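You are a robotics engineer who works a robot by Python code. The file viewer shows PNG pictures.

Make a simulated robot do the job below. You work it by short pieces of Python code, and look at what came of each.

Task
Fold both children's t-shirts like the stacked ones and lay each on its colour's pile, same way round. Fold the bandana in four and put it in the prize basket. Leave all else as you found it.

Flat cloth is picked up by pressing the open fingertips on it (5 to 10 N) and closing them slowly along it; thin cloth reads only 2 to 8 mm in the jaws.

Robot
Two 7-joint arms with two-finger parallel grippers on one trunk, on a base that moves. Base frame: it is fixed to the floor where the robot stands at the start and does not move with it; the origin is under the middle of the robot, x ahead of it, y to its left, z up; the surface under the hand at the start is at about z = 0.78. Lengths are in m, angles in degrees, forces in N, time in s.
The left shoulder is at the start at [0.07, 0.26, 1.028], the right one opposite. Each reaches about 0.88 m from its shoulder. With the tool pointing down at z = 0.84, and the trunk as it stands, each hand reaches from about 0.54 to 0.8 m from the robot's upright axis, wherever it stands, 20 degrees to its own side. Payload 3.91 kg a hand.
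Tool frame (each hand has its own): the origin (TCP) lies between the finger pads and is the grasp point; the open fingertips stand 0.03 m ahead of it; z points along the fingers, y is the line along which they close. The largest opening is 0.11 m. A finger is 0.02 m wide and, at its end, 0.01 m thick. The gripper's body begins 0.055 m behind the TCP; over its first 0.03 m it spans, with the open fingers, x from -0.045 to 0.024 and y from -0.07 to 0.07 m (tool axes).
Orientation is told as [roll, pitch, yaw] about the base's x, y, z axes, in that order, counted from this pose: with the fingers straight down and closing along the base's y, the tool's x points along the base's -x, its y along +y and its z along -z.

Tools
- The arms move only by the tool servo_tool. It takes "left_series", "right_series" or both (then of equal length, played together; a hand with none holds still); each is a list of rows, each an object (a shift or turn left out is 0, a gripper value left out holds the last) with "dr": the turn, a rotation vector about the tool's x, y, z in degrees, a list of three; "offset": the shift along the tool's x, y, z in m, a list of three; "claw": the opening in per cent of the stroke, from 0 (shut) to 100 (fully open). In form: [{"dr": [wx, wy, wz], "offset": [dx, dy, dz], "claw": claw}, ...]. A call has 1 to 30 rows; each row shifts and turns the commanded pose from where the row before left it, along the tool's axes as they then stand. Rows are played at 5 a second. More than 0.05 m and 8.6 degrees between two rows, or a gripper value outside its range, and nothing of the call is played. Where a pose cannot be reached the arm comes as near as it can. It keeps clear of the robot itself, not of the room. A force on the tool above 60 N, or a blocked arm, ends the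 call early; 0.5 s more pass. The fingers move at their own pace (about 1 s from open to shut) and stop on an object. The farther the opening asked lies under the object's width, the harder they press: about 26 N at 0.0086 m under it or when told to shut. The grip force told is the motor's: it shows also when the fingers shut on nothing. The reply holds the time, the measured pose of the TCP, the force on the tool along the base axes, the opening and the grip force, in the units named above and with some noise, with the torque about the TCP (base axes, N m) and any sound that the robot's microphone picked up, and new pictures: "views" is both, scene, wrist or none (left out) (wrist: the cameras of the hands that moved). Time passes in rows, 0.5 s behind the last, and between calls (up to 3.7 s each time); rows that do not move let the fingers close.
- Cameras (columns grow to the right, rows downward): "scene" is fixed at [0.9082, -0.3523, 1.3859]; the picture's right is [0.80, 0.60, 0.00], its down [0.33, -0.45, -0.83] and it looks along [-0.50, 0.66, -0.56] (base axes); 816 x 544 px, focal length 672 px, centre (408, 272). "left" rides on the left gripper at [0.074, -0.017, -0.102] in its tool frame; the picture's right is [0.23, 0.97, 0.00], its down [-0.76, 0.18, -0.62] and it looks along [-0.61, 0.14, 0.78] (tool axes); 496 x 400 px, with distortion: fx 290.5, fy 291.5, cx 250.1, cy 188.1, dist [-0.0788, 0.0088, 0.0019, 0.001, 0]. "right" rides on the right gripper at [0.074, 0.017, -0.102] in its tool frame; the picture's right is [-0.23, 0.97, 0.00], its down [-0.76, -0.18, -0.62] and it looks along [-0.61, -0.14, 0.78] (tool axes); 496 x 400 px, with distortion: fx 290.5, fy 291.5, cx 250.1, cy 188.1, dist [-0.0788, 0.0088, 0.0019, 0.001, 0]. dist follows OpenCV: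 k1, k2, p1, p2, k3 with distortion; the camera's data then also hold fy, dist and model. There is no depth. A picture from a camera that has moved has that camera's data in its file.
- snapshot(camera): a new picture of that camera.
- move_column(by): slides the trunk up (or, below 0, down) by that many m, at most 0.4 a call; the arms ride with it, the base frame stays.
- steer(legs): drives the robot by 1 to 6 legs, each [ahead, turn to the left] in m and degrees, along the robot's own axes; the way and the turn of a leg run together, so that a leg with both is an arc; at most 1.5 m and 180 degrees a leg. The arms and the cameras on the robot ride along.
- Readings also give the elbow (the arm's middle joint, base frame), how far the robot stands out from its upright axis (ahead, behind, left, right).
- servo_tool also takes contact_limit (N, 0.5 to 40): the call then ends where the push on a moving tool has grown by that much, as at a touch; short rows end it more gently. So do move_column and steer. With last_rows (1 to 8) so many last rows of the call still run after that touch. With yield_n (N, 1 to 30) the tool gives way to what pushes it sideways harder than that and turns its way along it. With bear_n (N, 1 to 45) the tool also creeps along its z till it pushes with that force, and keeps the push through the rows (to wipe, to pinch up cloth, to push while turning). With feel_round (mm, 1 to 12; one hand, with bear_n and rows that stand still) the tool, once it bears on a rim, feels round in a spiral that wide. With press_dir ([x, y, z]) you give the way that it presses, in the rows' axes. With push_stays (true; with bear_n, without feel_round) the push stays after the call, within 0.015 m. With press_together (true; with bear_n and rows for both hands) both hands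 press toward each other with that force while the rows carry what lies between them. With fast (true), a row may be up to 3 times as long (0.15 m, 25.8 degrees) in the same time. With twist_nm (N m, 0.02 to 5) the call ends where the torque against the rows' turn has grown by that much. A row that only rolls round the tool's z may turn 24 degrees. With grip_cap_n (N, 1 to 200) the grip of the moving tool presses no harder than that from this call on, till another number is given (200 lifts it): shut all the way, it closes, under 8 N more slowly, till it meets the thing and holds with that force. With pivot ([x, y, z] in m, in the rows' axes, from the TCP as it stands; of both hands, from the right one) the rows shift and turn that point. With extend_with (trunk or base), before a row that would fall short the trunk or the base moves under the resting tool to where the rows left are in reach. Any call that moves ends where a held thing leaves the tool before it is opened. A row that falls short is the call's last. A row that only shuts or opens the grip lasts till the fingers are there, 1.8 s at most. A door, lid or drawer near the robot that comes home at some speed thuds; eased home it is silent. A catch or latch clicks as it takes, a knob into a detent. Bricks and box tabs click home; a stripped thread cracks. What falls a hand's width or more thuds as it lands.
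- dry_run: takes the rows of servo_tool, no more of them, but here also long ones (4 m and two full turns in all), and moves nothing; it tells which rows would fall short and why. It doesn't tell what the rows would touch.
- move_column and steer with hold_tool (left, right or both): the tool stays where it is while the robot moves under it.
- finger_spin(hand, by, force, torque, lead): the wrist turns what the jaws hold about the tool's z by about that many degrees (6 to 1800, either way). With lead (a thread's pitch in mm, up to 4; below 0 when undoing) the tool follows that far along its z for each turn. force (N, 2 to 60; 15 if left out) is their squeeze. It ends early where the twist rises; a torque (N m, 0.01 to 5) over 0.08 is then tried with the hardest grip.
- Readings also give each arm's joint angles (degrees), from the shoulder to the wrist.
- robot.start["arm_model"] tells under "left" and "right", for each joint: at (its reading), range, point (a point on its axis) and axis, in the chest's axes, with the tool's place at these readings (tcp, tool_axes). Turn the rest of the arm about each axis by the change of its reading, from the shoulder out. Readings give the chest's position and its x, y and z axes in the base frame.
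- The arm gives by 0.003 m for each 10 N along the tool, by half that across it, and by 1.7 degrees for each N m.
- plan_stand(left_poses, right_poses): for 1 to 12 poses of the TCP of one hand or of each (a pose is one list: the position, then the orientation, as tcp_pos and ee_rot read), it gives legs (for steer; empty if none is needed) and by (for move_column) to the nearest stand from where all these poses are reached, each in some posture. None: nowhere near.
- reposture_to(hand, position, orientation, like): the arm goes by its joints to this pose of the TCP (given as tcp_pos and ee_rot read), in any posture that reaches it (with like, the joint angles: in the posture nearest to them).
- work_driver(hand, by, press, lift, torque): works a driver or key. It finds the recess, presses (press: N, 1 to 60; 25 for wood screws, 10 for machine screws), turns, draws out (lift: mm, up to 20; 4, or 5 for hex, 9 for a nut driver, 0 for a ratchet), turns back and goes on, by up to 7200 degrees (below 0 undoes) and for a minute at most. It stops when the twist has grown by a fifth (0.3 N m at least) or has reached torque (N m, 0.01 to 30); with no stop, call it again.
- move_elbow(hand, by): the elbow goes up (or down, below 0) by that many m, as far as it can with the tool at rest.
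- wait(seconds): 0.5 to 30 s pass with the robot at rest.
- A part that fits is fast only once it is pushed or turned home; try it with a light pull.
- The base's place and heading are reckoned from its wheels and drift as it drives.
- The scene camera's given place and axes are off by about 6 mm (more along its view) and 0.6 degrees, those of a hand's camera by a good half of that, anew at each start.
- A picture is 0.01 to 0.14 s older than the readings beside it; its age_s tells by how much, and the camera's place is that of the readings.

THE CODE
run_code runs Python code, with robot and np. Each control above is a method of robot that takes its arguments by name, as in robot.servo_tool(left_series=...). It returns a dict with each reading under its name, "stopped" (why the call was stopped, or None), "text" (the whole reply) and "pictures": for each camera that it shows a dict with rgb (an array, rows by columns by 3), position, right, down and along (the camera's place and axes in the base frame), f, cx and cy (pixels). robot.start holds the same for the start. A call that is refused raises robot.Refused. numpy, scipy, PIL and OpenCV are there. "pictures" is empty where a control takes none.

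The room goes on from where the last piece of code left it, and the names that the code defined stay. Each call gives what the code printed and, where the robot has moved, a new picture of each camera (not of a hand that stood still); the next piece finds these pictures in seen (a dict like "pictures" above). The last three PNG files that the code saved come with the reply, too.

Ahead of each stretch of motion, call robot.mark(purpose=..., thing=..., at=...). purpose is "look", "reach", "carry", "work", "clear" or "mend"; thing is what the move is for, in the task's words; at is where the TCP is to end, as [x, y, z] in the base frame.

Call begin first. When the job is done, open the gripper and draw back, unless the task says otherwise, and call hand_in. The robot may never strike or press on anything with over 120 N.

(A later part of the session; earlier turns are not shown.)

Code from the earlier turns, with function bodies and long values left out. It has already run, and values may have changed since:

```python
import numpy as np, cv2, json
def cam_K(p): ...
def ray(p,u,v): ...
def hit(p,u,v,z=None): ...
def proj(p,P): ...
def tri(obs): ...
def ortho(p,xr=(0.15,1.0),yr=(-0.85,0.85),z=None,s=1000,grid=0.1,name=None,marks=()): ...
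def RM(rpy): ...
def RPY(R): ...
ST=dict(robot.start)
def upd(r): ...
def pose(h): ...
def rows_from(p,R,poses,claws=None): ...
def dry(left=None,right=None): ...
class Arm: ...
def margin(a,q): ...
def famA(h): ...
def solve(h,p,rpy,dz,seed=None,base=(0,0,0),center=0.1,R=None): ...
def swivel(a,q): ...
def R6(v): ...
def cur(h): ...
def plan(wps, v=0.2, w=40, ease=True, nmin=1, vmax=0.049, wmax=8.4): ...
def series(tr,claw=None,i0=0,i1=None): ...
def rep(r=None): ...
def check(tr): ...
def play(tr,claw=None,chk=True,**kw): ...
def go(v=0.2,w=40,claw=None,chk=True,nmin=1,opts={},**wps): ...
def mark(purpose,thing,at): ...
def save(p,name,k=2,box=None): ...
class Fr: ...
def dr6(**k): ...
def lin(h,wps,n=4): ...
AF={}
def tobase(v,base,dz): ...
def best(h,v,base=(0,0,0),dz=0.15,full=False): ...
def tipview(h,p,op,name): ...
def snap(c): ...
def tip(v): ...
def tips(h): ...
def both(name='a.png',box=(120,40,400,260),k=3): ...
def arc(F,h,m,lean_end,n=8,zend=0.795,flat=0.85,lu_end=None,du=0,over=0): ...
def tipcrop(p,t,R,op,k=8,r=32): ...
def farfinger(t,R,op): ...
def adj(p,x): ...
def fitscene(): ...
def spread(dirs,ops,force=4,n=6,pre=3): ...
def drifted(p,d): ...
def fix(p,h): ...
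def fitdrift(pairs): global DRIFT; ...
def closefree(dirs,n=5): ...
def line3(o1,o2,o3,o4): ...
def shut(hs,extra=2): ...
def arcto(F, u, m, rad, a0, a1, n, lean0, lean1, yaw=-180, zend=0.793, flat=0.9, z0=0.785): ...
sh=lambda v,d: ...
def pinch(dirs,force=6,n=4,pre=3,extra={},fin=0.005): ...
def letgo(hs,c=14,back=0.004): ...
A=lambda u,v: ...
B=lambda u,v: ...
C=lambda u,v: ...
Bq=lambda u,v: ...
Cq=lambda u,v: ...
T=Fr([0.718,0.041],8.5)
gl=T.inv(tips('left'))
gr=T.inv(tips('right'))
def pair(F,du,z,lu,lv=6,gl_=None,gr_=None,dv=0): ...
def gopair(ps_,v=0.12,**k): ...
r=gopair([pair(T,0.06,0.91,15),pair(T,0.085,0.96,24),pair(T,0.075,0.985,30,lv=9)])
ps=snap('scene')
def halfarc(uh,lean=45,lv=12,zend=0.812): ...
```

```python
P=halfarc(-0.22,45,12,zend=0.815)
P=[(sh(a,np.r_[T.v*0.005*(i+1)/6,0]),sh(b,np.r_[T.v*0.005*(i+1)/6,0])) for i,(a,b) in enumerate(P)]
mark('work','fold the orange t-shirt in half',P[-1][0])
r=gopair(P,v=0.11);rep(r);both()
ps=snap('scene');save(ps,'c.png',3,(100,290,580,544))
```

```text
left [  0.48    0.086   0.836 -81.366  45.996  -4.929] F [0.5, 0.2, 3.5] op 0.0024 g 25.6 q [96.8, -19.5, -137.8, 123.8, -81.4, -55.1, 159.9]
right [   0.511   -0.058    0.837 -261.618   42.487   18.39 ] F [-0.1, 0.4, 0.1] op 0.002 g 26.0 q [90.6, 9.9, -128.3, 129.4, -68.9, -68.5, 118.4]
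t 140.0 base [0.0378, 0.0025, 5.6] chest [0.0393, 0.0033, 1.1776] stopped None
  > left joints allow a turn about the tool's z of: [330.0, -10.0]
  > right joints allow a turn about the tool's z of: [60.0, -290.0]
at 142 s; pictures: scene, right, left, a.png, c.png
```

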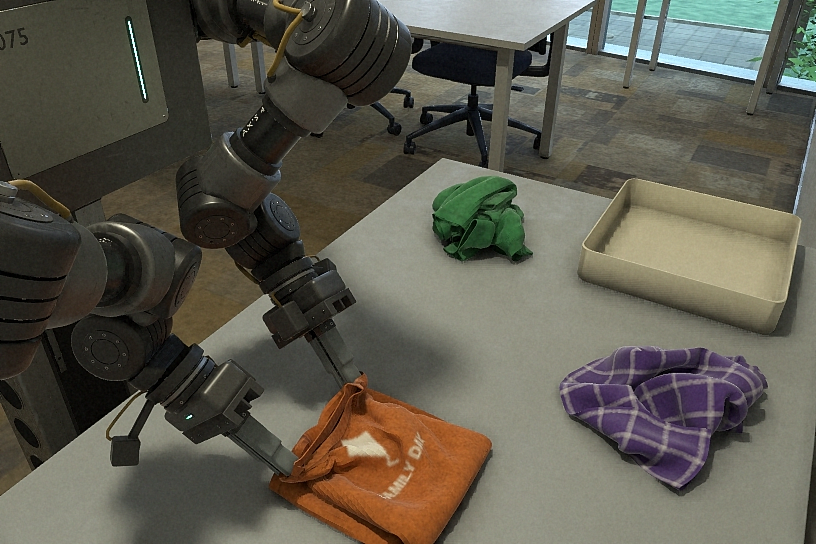

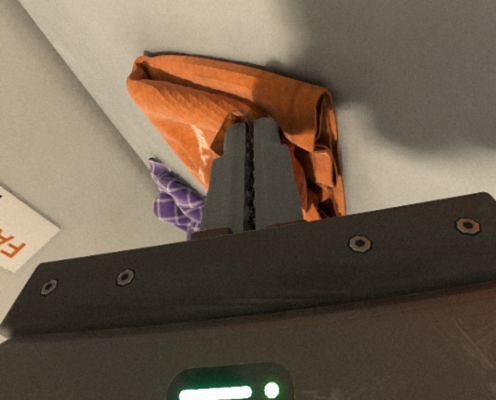

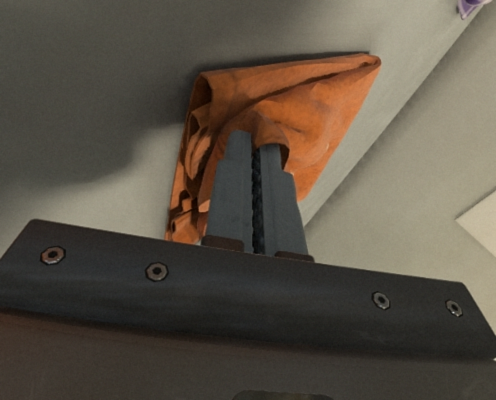

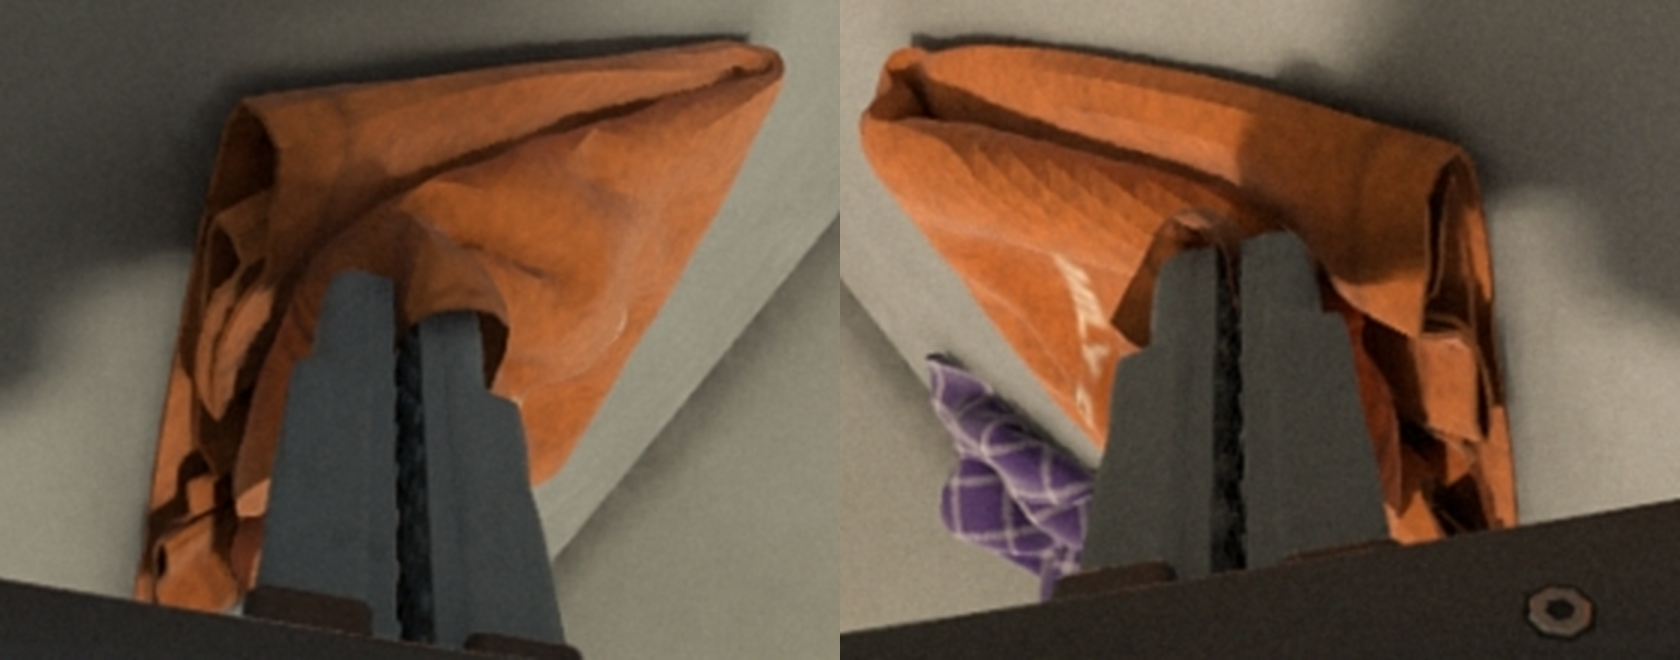

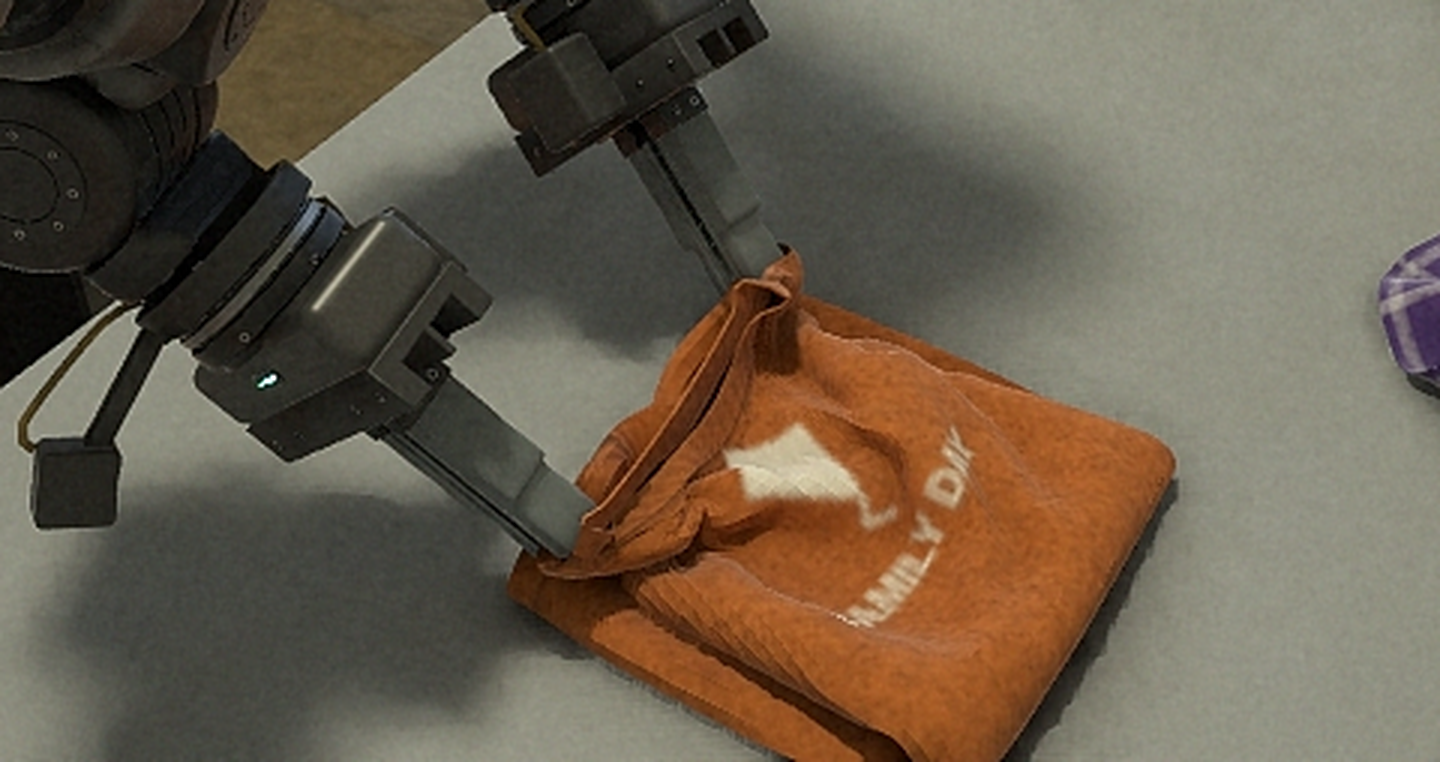

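```python
for uv,z in(((270,487),0.784),((492,447),0.79),((433,544),0.79)): print(T.inv(hit(ps,*uv,z)))
print(T.inv(tips('left')),T.inv(tips('right')),tips('left'))
ortho(ps,xr=(0.42,0.78),yr=(-0.12,0.2),z=0.8,s=3000,grid=0.02,name='b.png')
```

```text
[-0.22038079 -0.07139006]
[-0.03197755  0.09248552]
[-0.0339225  -0.04990093]
[-0.20732605  0.07374521] [-0.19803559 -0.06199456] [0.50205101 0.08329044 0.81565825]
at 142 s; pictures: b.png
```

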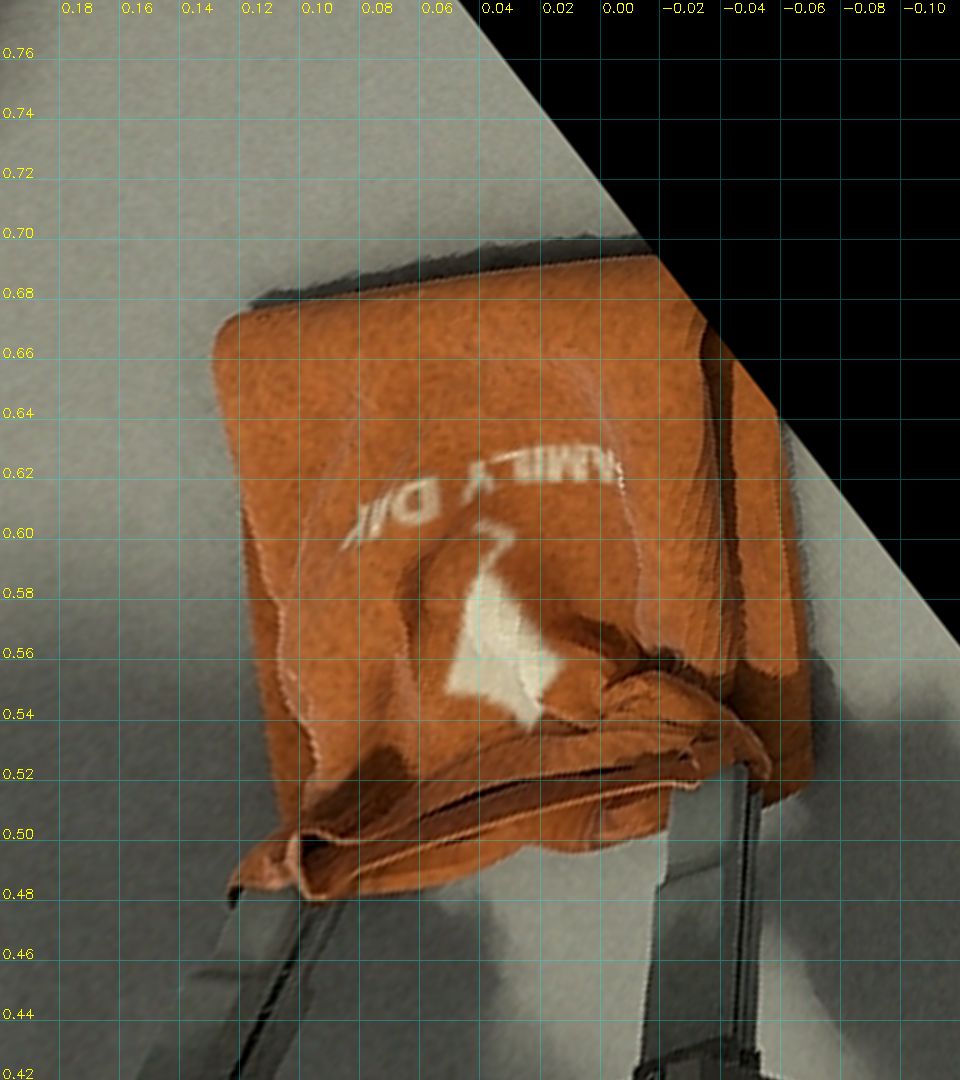

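```python
a=cur('left');b=cur('right')
a1=sh(a,np.r_[-T.u*0.018+T.v*0.006,0.004]);b1=sh(b,np.r_[-T.u*0.02-T.v*0.002,0.004])
a1[4:6]=T.u*42-T.v*14;b1[4:6]=T.u*44+T.v*14
tr=plan({'left':[a1],'right':[b1]},v=0.04);print(check(tr))
r=play(tr);rep(r)
ps=snap('scene');save(ps,'c.png',3,(100,290,580,544))
```

```text
every row is in reach
left [  0.462   0.089   0.841 -81.739  43.518  -7.987] F [0.7, -0.2, 3.1] op 0.0024 g 26.4 q [96.8, -18.3, -137.6, 128.1, -81.1, -57.5, 161.8]
right [   0.492   -0.063    0.841 -261.624   41.604   20.245] F [0.4, 1.0, -0.4] op 0.002 g 26.0 q [92.1, 4.8, -133.7, 133.1, -73.6, -71.3, 132.3]
t 148.8 base [0.0378, 0.0025, 5.6] chest [0.0396, 0.0032, 1.1814] stopped None
  > left joints allow a turn about the tool's z of: [330.0, -10.0]
  > right joints allow a turn about the tool's z of: [50.0, -300.0]
at 149 s; pictures: scene, right, left, c.png
```

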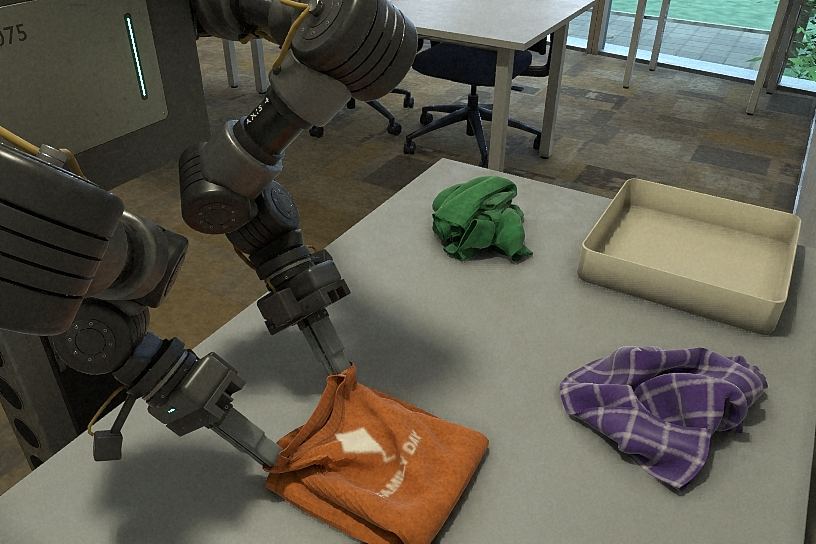

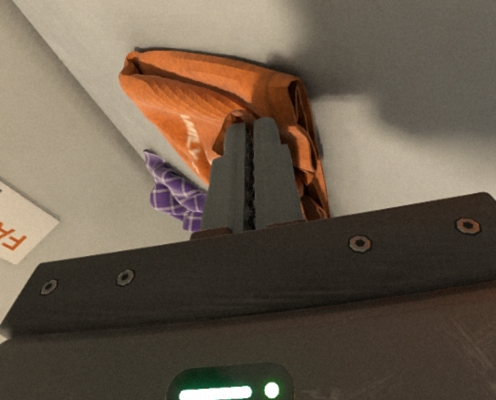

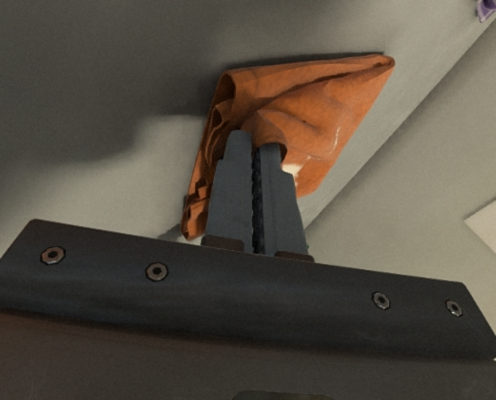

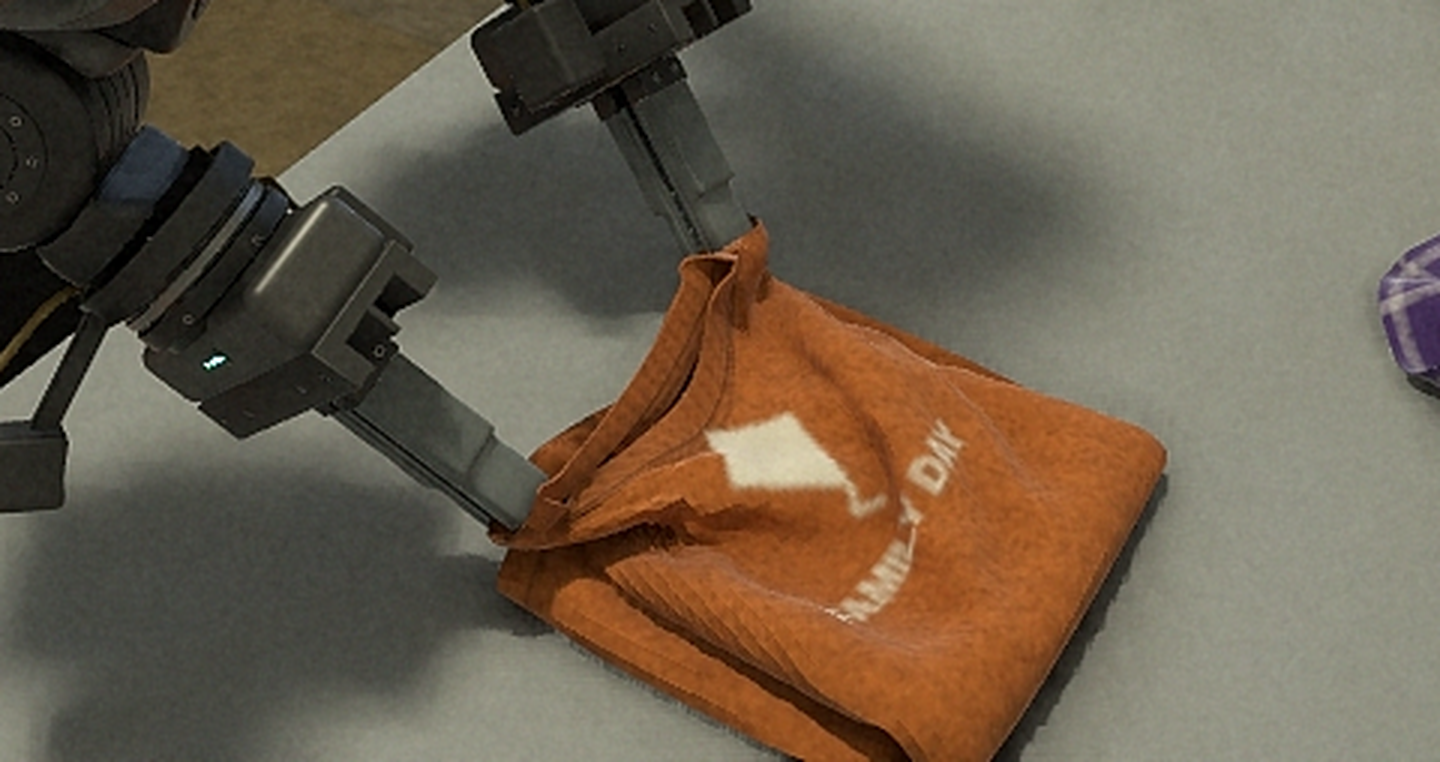

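```python
a=cur('left');b=cur('right');za=R6(a)[:,2];zb=R6(b)[:,2]
L=[sh(a,-za*0.035+[0,0.004,0]),[0.45,0.15,0.94,-100,22,-12],[0.52,0.22,0.98,-115,10,-10]];R=[sh(b,-zb*0.035),[0.48,-0.10,0.93,-250,22,14],[0.58,-0.06,0.96,-215,10,8]]
tr=plan({'left':L,'right':R},v=0.15);print(check(tr))
mark('clear','orange t-shirt',R[-1])
r=letgo(['left','right'],c=11)
r=go(v=0.15,left=L,right=R);rep(r)
ps=snap('scene');save(ps,'c.png',4,(220,330,540,544));pr=snap('right');pl=snap('left')
ortho(ps,xr=(0.42,0.78),yr=(-0.12,0.2),z=0.8,s=3000,grid=0.02,name='b.png')
```

```text
left hand would fall short: row 2 (row 2: joint 2, 5, 7 at its end (1 is at the shoulder); short by 0.019 m and 0.0 degrees; another posture of the arm reaches the last pose; with extend_with the robot looks for a place from which the rows are in reach)
right hand would fall short: row 2 (row 2: joint 3, 5 at its end (1 is at the shoulder); short by 0.02 m and 0.0 degrees; another posture of the arm reaches the last pose; with extend_with the robot looks for a place from which the rows are in reach)
NOT MOVED: left hand would fall short: row 2 (row 2: joint 2, 5, 7 at its end (1 is at the shoulder); short by 0.022 m and 0.0 degrees; another posture of the arm reaches the last pose; with extend_with the robot looks for a place from which the rows are in reach)
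right hand would fall short: row 1, 2 (row 1: joint 3, 5 at its end (1 is at the shoulder); short by 0.004 m and 0.0 degrees; another posture of the arm reaches the last pose; with extend_with the robot looks for a place from which the rows are in reach)
Traceback (most recent call last):
  File "code61", line 7, in <module>
    r=go(v=0.15,left=L,right=R);rep(r)
  File "code8", line 65, in go
    return play(plan(wps,v,w,nmin=nmin),claw,chk,**opts)
  File "code8", line 57, in play
    print('NOT MOVED:',t);raise RuntimeError('dry run')
                          ^^^^^^^^^^^^^^^^^^^^^^^^^^^^^
RuntimeError: dry run
at 150 s; pictures: scene, right, left
```

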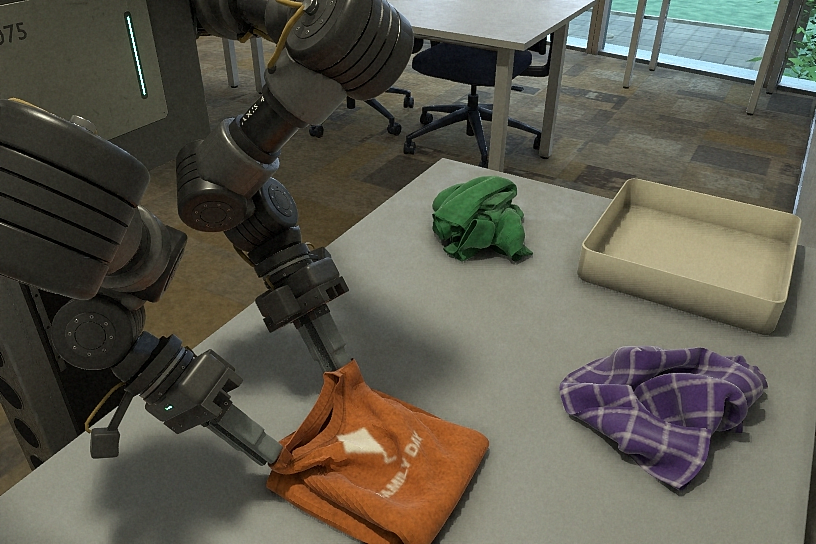

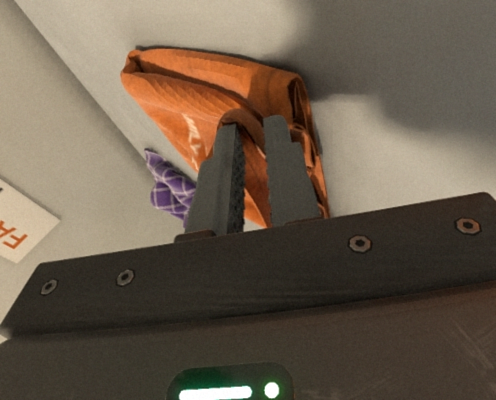

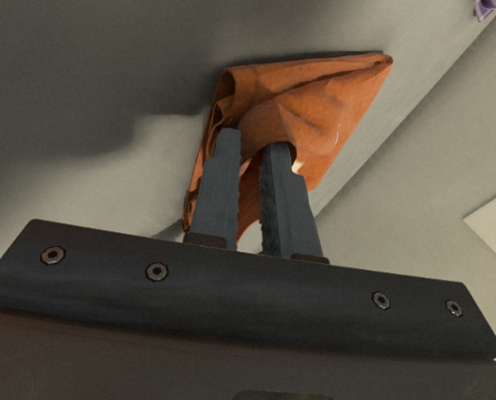

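```python
mark('clear','orange t-shirt',[0.56,-0.05,0.95])
r=upd(robot.steer(legs=[[-0.05,0]]));rep(r)
a=cur('left');b=cur('right')
L=[[a[0]+0.005,a[1]+0.015,0.88,-92,32,-10],[0.44,0.17,0.94,-105,18,-12],[0.48,0.25,0.98,-120,8,-10]];R=[[b[0]+0.005,b[1]-0.005,0.885,-255,30,18],[0.49,-0.09,0.94,-240,18,14],[0.57,-0.05,0.96,-215,10,8]]
r=go(v=0.15,left=L,right=R);rep(r)
ps=snap('scene');save(ps,'c.png',4,(220,330,540,544));pr=snap('right');pl=snap('left')
ortho(ps,xr=(0.42,0.78),yr=(-0.12,0.2),z=0.8,s=3000,grid=0.02,name='b.png')
```

```text
left [  0.406   0.084   0.844 -81.826  43.603  -8.046] F [0.2, 0.3, 3.2] op 0.0124 g 0.0 q [96.9, -19.1, -138.0, 128.7, -82.1, -57.4, 163.9]
right [   0.436   -0.07     0.845 -261.737   41.74    20.183] F [-0.2, 0.6, -0.3] op 0.0121 g 0.0 q [93.8, 1.3, -137.2, 133.8, -74.3, -71.5, 138.3]
t 151.6 base [-0.0092, -0.0046, 6.0] chest [-0.0146, -0.0023, 1.1829] stopped None
left [   0.482    0.251    0.978 -120.004    7.777  -10.073] F [-0.1, 0.2, 0.3] op 0.0124 g 0.0 q [115.0, 34.0, -118.3, 113.1, -57.1, 9.4, 43.0]
right [   0.572   -0.05     0.959 -215.147    9.734    8.05 ] F [0.3, 0.4, -0.3] op 0.0121 g 0.0 q [108.7, 16.3, -114.9, 96.1, -59.9, 6.8, 31.5]
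t 154.5 base [-0.0091, -0.0046, 6.0] chest [-0.0119, -0.0023, 1.1832] stopped None
  > left joints allow a turn about the tool's z of: [220.0, -130.0]
  > right joints allow a turn about the tool's z of: [140.0, -210.0]
at 154 s; pictures: scene, right, left, c.png, b.png
```

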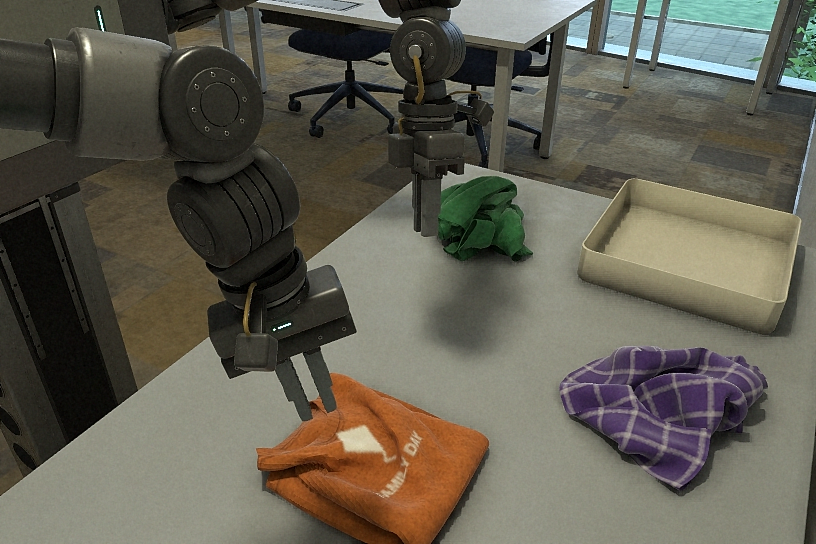

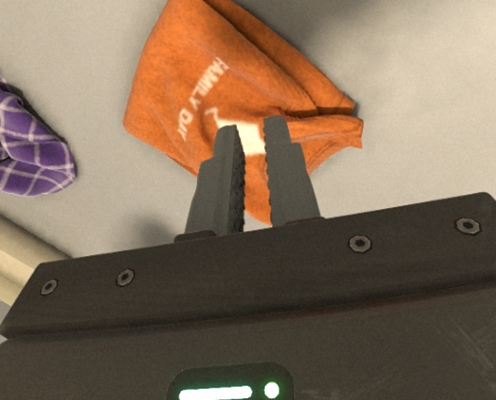

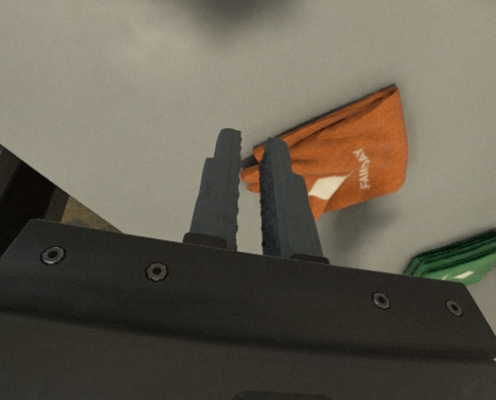

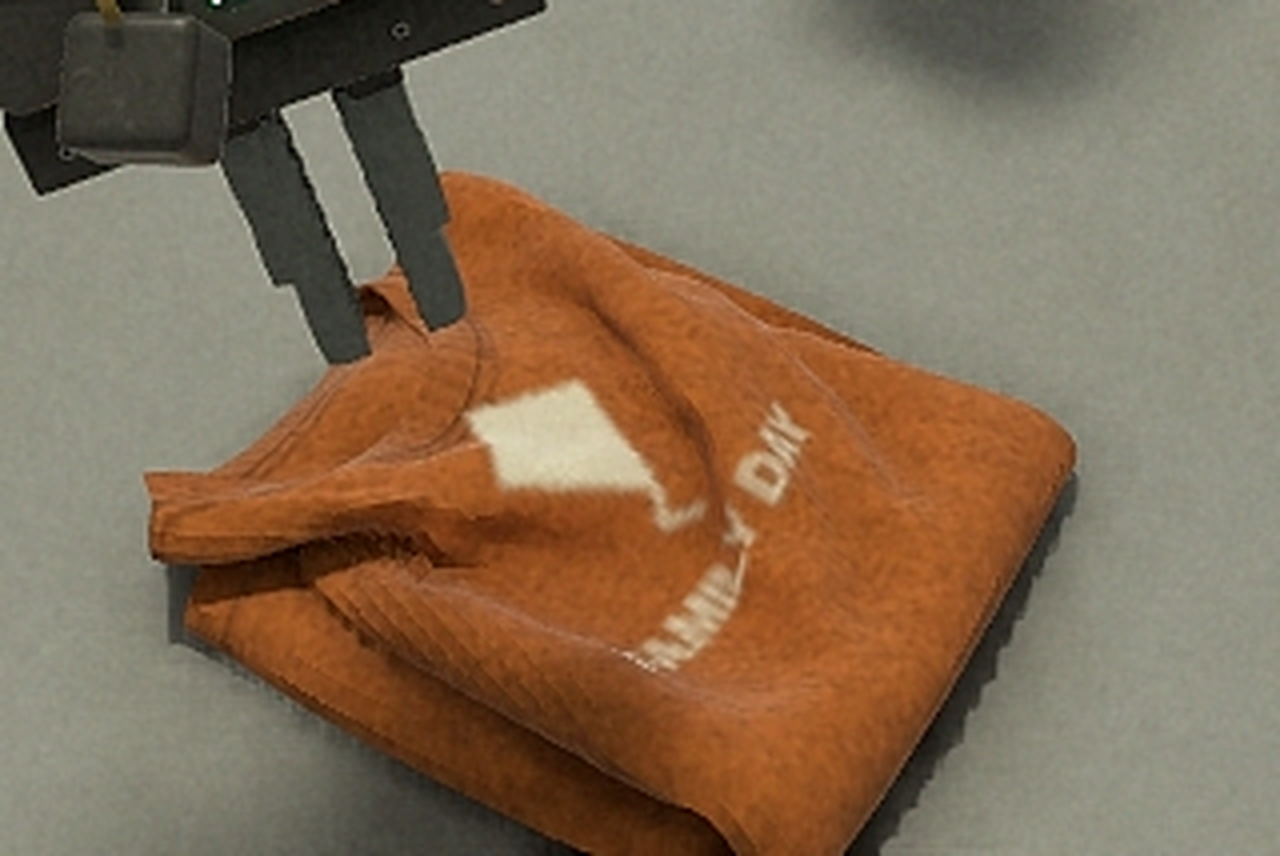

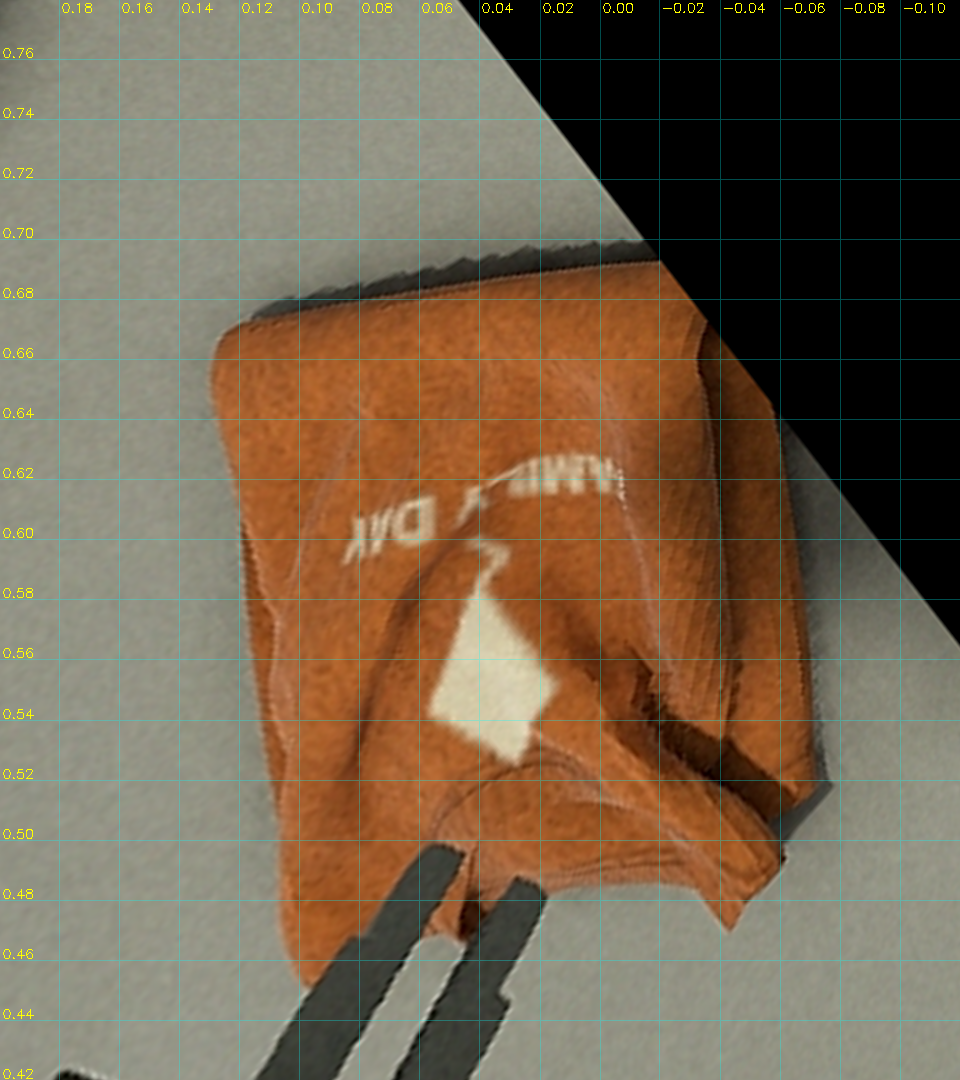

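```python
PO=Fr([0.535,-0.535],-10)
def base(): return ST['robot x, y, heading']
def dzz(): return ST['chest position'][2]-1.028
def trace(h,wps,b=None,dz=None,q=None):
    b=base() if b is None else b;dz=dzz() if dz is None else dz
    q=np.radians(ST[h+'_joint angles']) if q is None else np.radians(q);A=[cur(h)]+list(wps);a=AF[h]
    for v0,v1 in zip(A[:-1],A[1:]):
        v0=np.array(v0,float);v1=np.array(v1,float)
        for f in np.linspace(0,1,7)[1:]:
            p,Q=tobase(v0+(v1-v0)*f,b,dz);q,e,ea=a.ik(p,Q,q,it=24,center=0.2,margin=1)
        el=a.fk(q,True)[2][3];c,s_=np.cos(np.radians(b[2])),np.sin(np.radians(b[2]))
        print(v1.round(2),'q',np.degrees(q).round(0),'m',round(margin(a,q)),'err',round(e,3),'elbow',np.round([b[0]+c*el[0]-s_*el[1],b[1]+s_*el[0]+c*el[1],el[2]+1.028+dz],2))
wps=[tip(T.P(-0.05,0.005,0.785,yaw=-270)),tip(T.P(-0.12,0.005,1.05,yaw=-270)),tip([0.6,-0.25,1.09,-180,10,0]),tip(PO.P(0.09,0,1.07,yaw=-90,lu=25)),tip(PO.P(0.0,0,0.98,yaw=-90,lu=38)),tip(PO.P(-0.085,0,0.86,yaw=-90,lu=45))]
for b in (base(),(-0.01,0,-8),(-0.01,0,-20)):
    print(b);trace('right',wps,b)
save(pr,'a.png',4,(100,0,400,240));save(pl,'b.png',4,(220,60,440,240))
```

```text
[-0.0091, -0.0046, 6.0]
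[   0.67    0.04    0.82 -261.5     0.      0.  ] q [  90.  -16. -146.   37.  -45.   43.   70.] m 1 err 0.022 elbow [ 0.43 -0.1   1.16]
[   0.6     0.03    1.08 -261.5     0.      0.  ] q [ 123.   -9. -132.   63.  -61.   50.   70.] m 14 err 0.0 elbow [ 0.4  -0.14  1.37]
[   0.59   -0.25    1.12 -180.     10.      0.  ] q [ 135.   31. -130.   95.  -68.   27.  -25.] m 16 err 0.0 elbow [ 0.36 -0.4   1.41]
[   0.61   -0.55    1.1  -100.     24.62   -4.34] q [ 131.   65. -121.   80.  -77.    3. -150.] m 7 err 0.0 elbow [ 0.27 -0.57  1.29]
[   0.52   -0.53    1.   -100.     37.42   -6.6 ] q [  91.   90.  -82.  117.  -69.  -21. -142.] m 15 err 0.0 elbow [ 0.16 -0.63  1.19]
[   0.43   -0.52    0.88 -100.     44.32   -7.81] q [  41.  100.  -83.  129.   -6.  -40. -164.] m 15 err 0.0 elbow [ 0.11 -0.63  1.21]
(-0.01, 0, -8)
[   0.67    0.04    0.82 -261.5     0.      0.  ] q [  93.  -22. -146.   43.  -33.   37.   72.] m 1 err 0.064 elbow [ 0.39 -0.16  1.17]
[   0.6     0.03    1.08 -261.5     0.      0.  ] q [ 128.  -22. -146.   61.  -22.   60.   91.] m 1 err 0.027 elbow [ 0.33 -0.15  1.37]
[   0.59   -0.25    1.12 -180.     10.      0.  ] q [ 129.   10. -130.   77.  -61.   35.  -31.] m 17 err 0.0 elbow [ 0.32 -0.35  1.4 ]
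[   0.61   -0.55    1.1  -100.     24.62   -4.34] q [ 121.   40. -124.   66.  -64.   15. -150.] m 20 err 0.0 elbow [ 0.26 -0.53  1.33]
[   0.52   -0.53    1.   -100.     37.42   -6.6 ] q [ 101.   66.  -97.  106.  -62.  -20. -142.] m 22 err 0.0 elbow [ 0.15 -0.62  1.21]
[   0.43   -0.52    0.88 -100.     44.32   -7.81] q [  58.   79.  -78.  121.  -32.  -40. -159.] m 23 err 0.0 elbow [ 0.06 -0.64  1.13]
(-0.01, 0, -20)
[   0.67    0.04    0.82 -261.5     0.      0.  ] q [  94.  -22. -129.   58.  -63.   45.   55.] m 1 err 0.257 elbow [ 0.34 -0.23  1.19]
[   0.6     0.03    1.08 -261.5     0.      0.  ] q [ 128.  -22. -127.   68.  -44.   59.   76.] m 1 err 0.132 elbow [ 0.29 -0.21  1.38]
[   0.59   -0.25    1.12 -180.     10.      0.  ] q [ 126.   -9. -136.   59.  -52.   49.  -34.] m 11 err 0.0 elbow [ 0.29 -0.3   1.38]
[   0.61   -0.55    1.1  -100.     24.62   -4.34] q [ 115.   17. -130.   46.  -57.   30. -151.] m 17 err 0.0 elbow [ 0.26 -0.47  1.32]
[   0.52   -0.53    1.   -100.     37.42   -6.6 ] q [ 100.   46.  -99.   94.  -57.  -17. -145.] m 27 err 0.0 elbow [ 0.14 -0.6   1.23]
[   0.43   -0.52    0.88 -100.     44.32   -7.81] q [  67.   60.  -82.  112.  -40.  -39. -160.] m 32 err 0.0 elbow [ 0.05 -0.63  1.1 ]
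at 154 s; pictures: a.png, b.png
```

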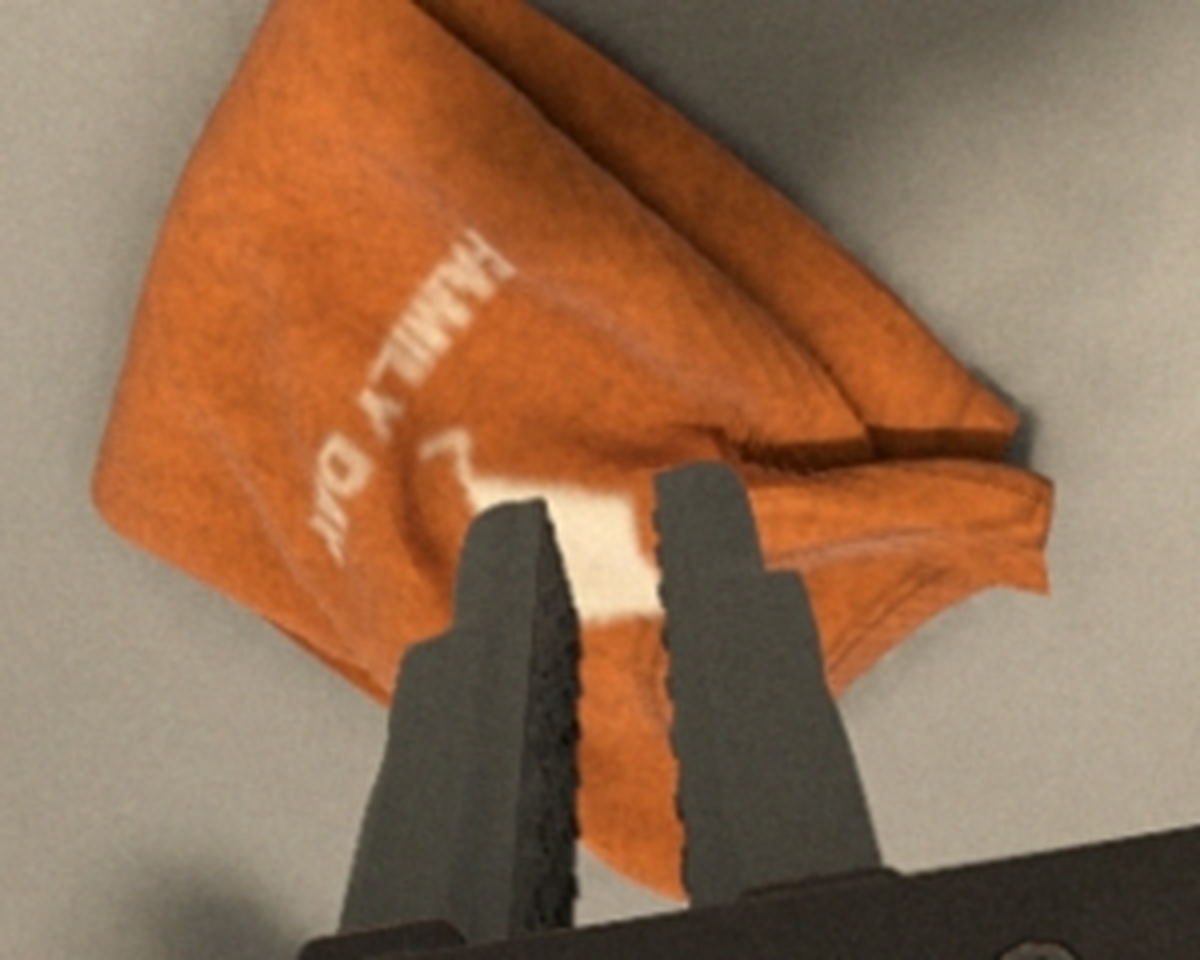

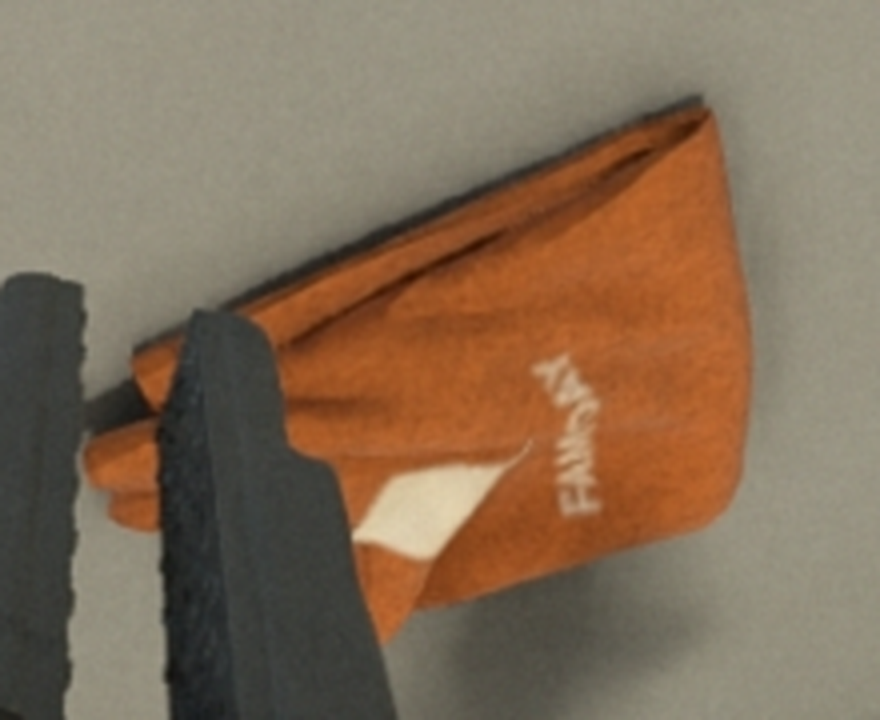

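```python
c0=np.array([0.585,0.03,0.815,-215,0,0])
mark('reach','orange t-shirt, folded',tip(c0))
r=go(v=0.15,right=[tip(c0+[0,0,0.04,0,0,0]),tip(c0)],claw={'right':100});rep(r)
r=upd(robot.servo_tool(right_series=[{}]*5,bear_n=5));rep(r)
a=cur('right')
mark('work','turn the folded orange t-shirt round',[0.60,-0.04,a[2]])
tr=plan({'right':[[0.595,-0.035,a[2],-165,0,0]]},v=0.06,w=35)
r=play(tr,bear_n=4);rep(r)
ps=snap('scene');save(ps,'c.png',3,(150,330,540,544))
```

```text
left [   0.482    0.251    0.979 -119.999    7.864  -10.123] F [-0.1, 0.3, 0.4] op 0.0124 g 0.0 q [115.1, 33.9, -118.3, 113.1, -57.1, 9.4, 43.2]
right [   0.585    0.031    0.845 -214.7      0.139    0.025] F [0.2, 1.0, -0.4] op 0.11 g 0.1 q [95.6, -6.5, -124.1, 62.1, -60.8, 20.4, 22.8]
t 156.2 base [-0.0091, -0.0046, 6.0] chest [-0.0119, -0.002, 1.1831] stopped None
  > right joints allow a turn about the tool's z of: [160.0, -210.0]
left [   0.482    0.251    0.979 -119.999    7.864  -10.123] F [-0.2, 0.2, 0.4] op 0.0124 g 0.2 q [115.1, 33.9, -118.3, 113.1, -57.1, 9.4, 43.2]
right [   0.585    0.031    0.835 -214.7      0.196    0.108] F [-0.1, 0.7, 0.3] op 0.11 g 0.0 q [94.6, -6.7, -124.5, 61.3, -60.3, 19.9, 22.5]
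t 157.5 base [-0.0091, -0.0046, 6.0] chest [-0.0117, -0.0019, 1.1831] stopped None
  > right joints allow a turn about the tool's z of: [160.0, -210.0]
left [   0.482    0.251    0.979 -119.999    7.864  -10.123] F [-0.1, 0.3, 0.4] op 0.0124 g 0.1 q [115.1, 33.9, -118.3, 113.1, -57.1, 9.4, 43.2]
right [   0.595   -0.035    0.822 -165.2     -0.219    0.046] F [0.6, 1.3, 0.6] op 0.11 g 0.0 q [98.6, -0.7, -136.0, 70.7, -47.7, 22.3, -22.5]
t 159.7 base [-0.0091, -0.0046, 6.0] chest [-0.0118, -0.0019, 1.1831] stopped None
  > right joints allow a turn about the tool's z of: [220.0, -150.0]
at 160 s; pictures: scene, right, c.png
```

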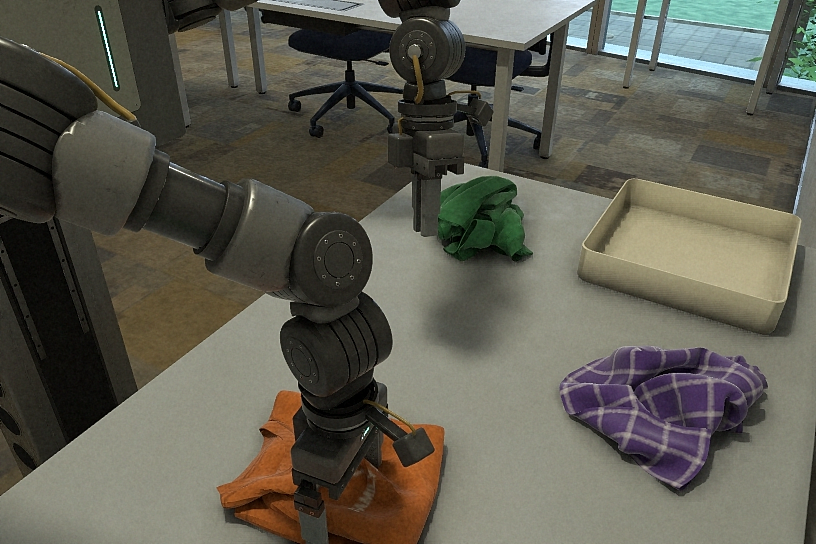

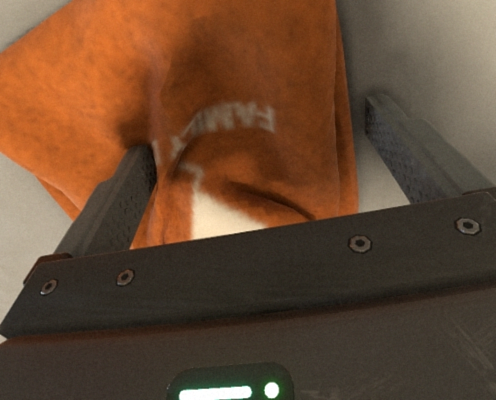

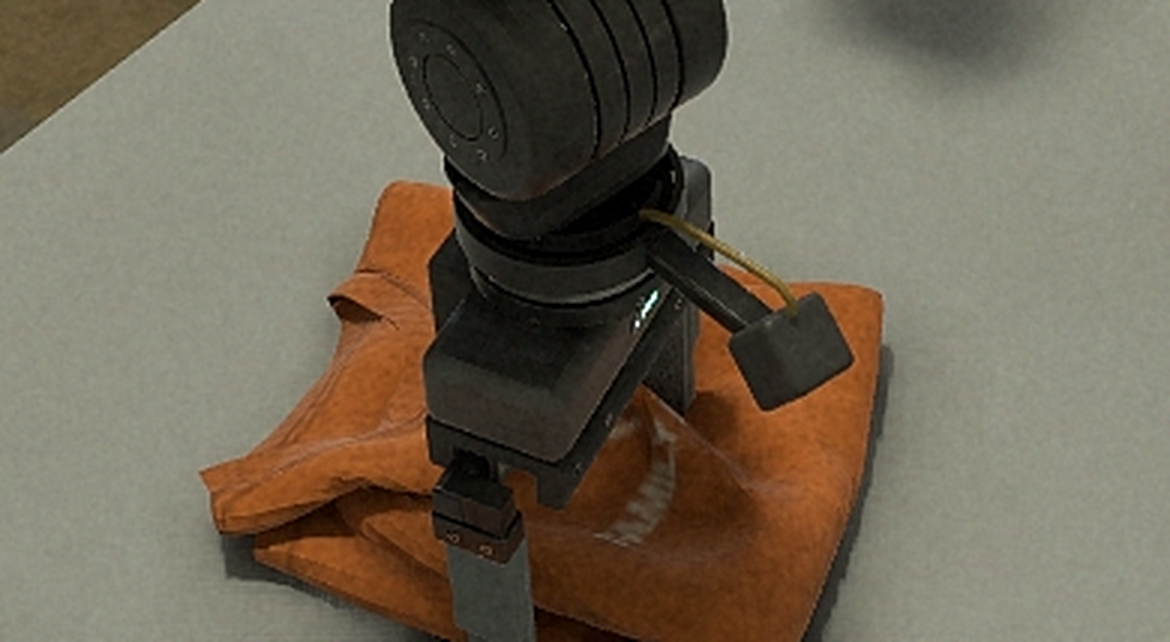

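```python
cs=np.array([hit(ps,*uv,z) for uv,z in(((444,427),0.795),((280,392),0.81),((224,507),0.812),((420,543),0.795))]);print(cs.round(3))
u=(cs[0]-cs[1])[:2];print(np.degrees(np.arctan2(u[1],u[0])))
ortho(ps,xr=(0.42,0.78),yr=(-0.16,0.16),z=0.8,s=2500,grid=0.02,name='b.png')
pr=snap('right');ortho(pr,xr=(0.42,0.78),yr=(-0.16,0.16),z=0.8,s=2500,grid=0.02,name='a.png')
```

```text
[[ 0.615  0.115  0.795]
 [ 0.435  0.028  0.81 ]
 [ 0.511 -0.12   0.812]
 [ 0.683 -0.023  0.795]]
25.803210970598162
at 160 s; pictures: b.png, a.png
```

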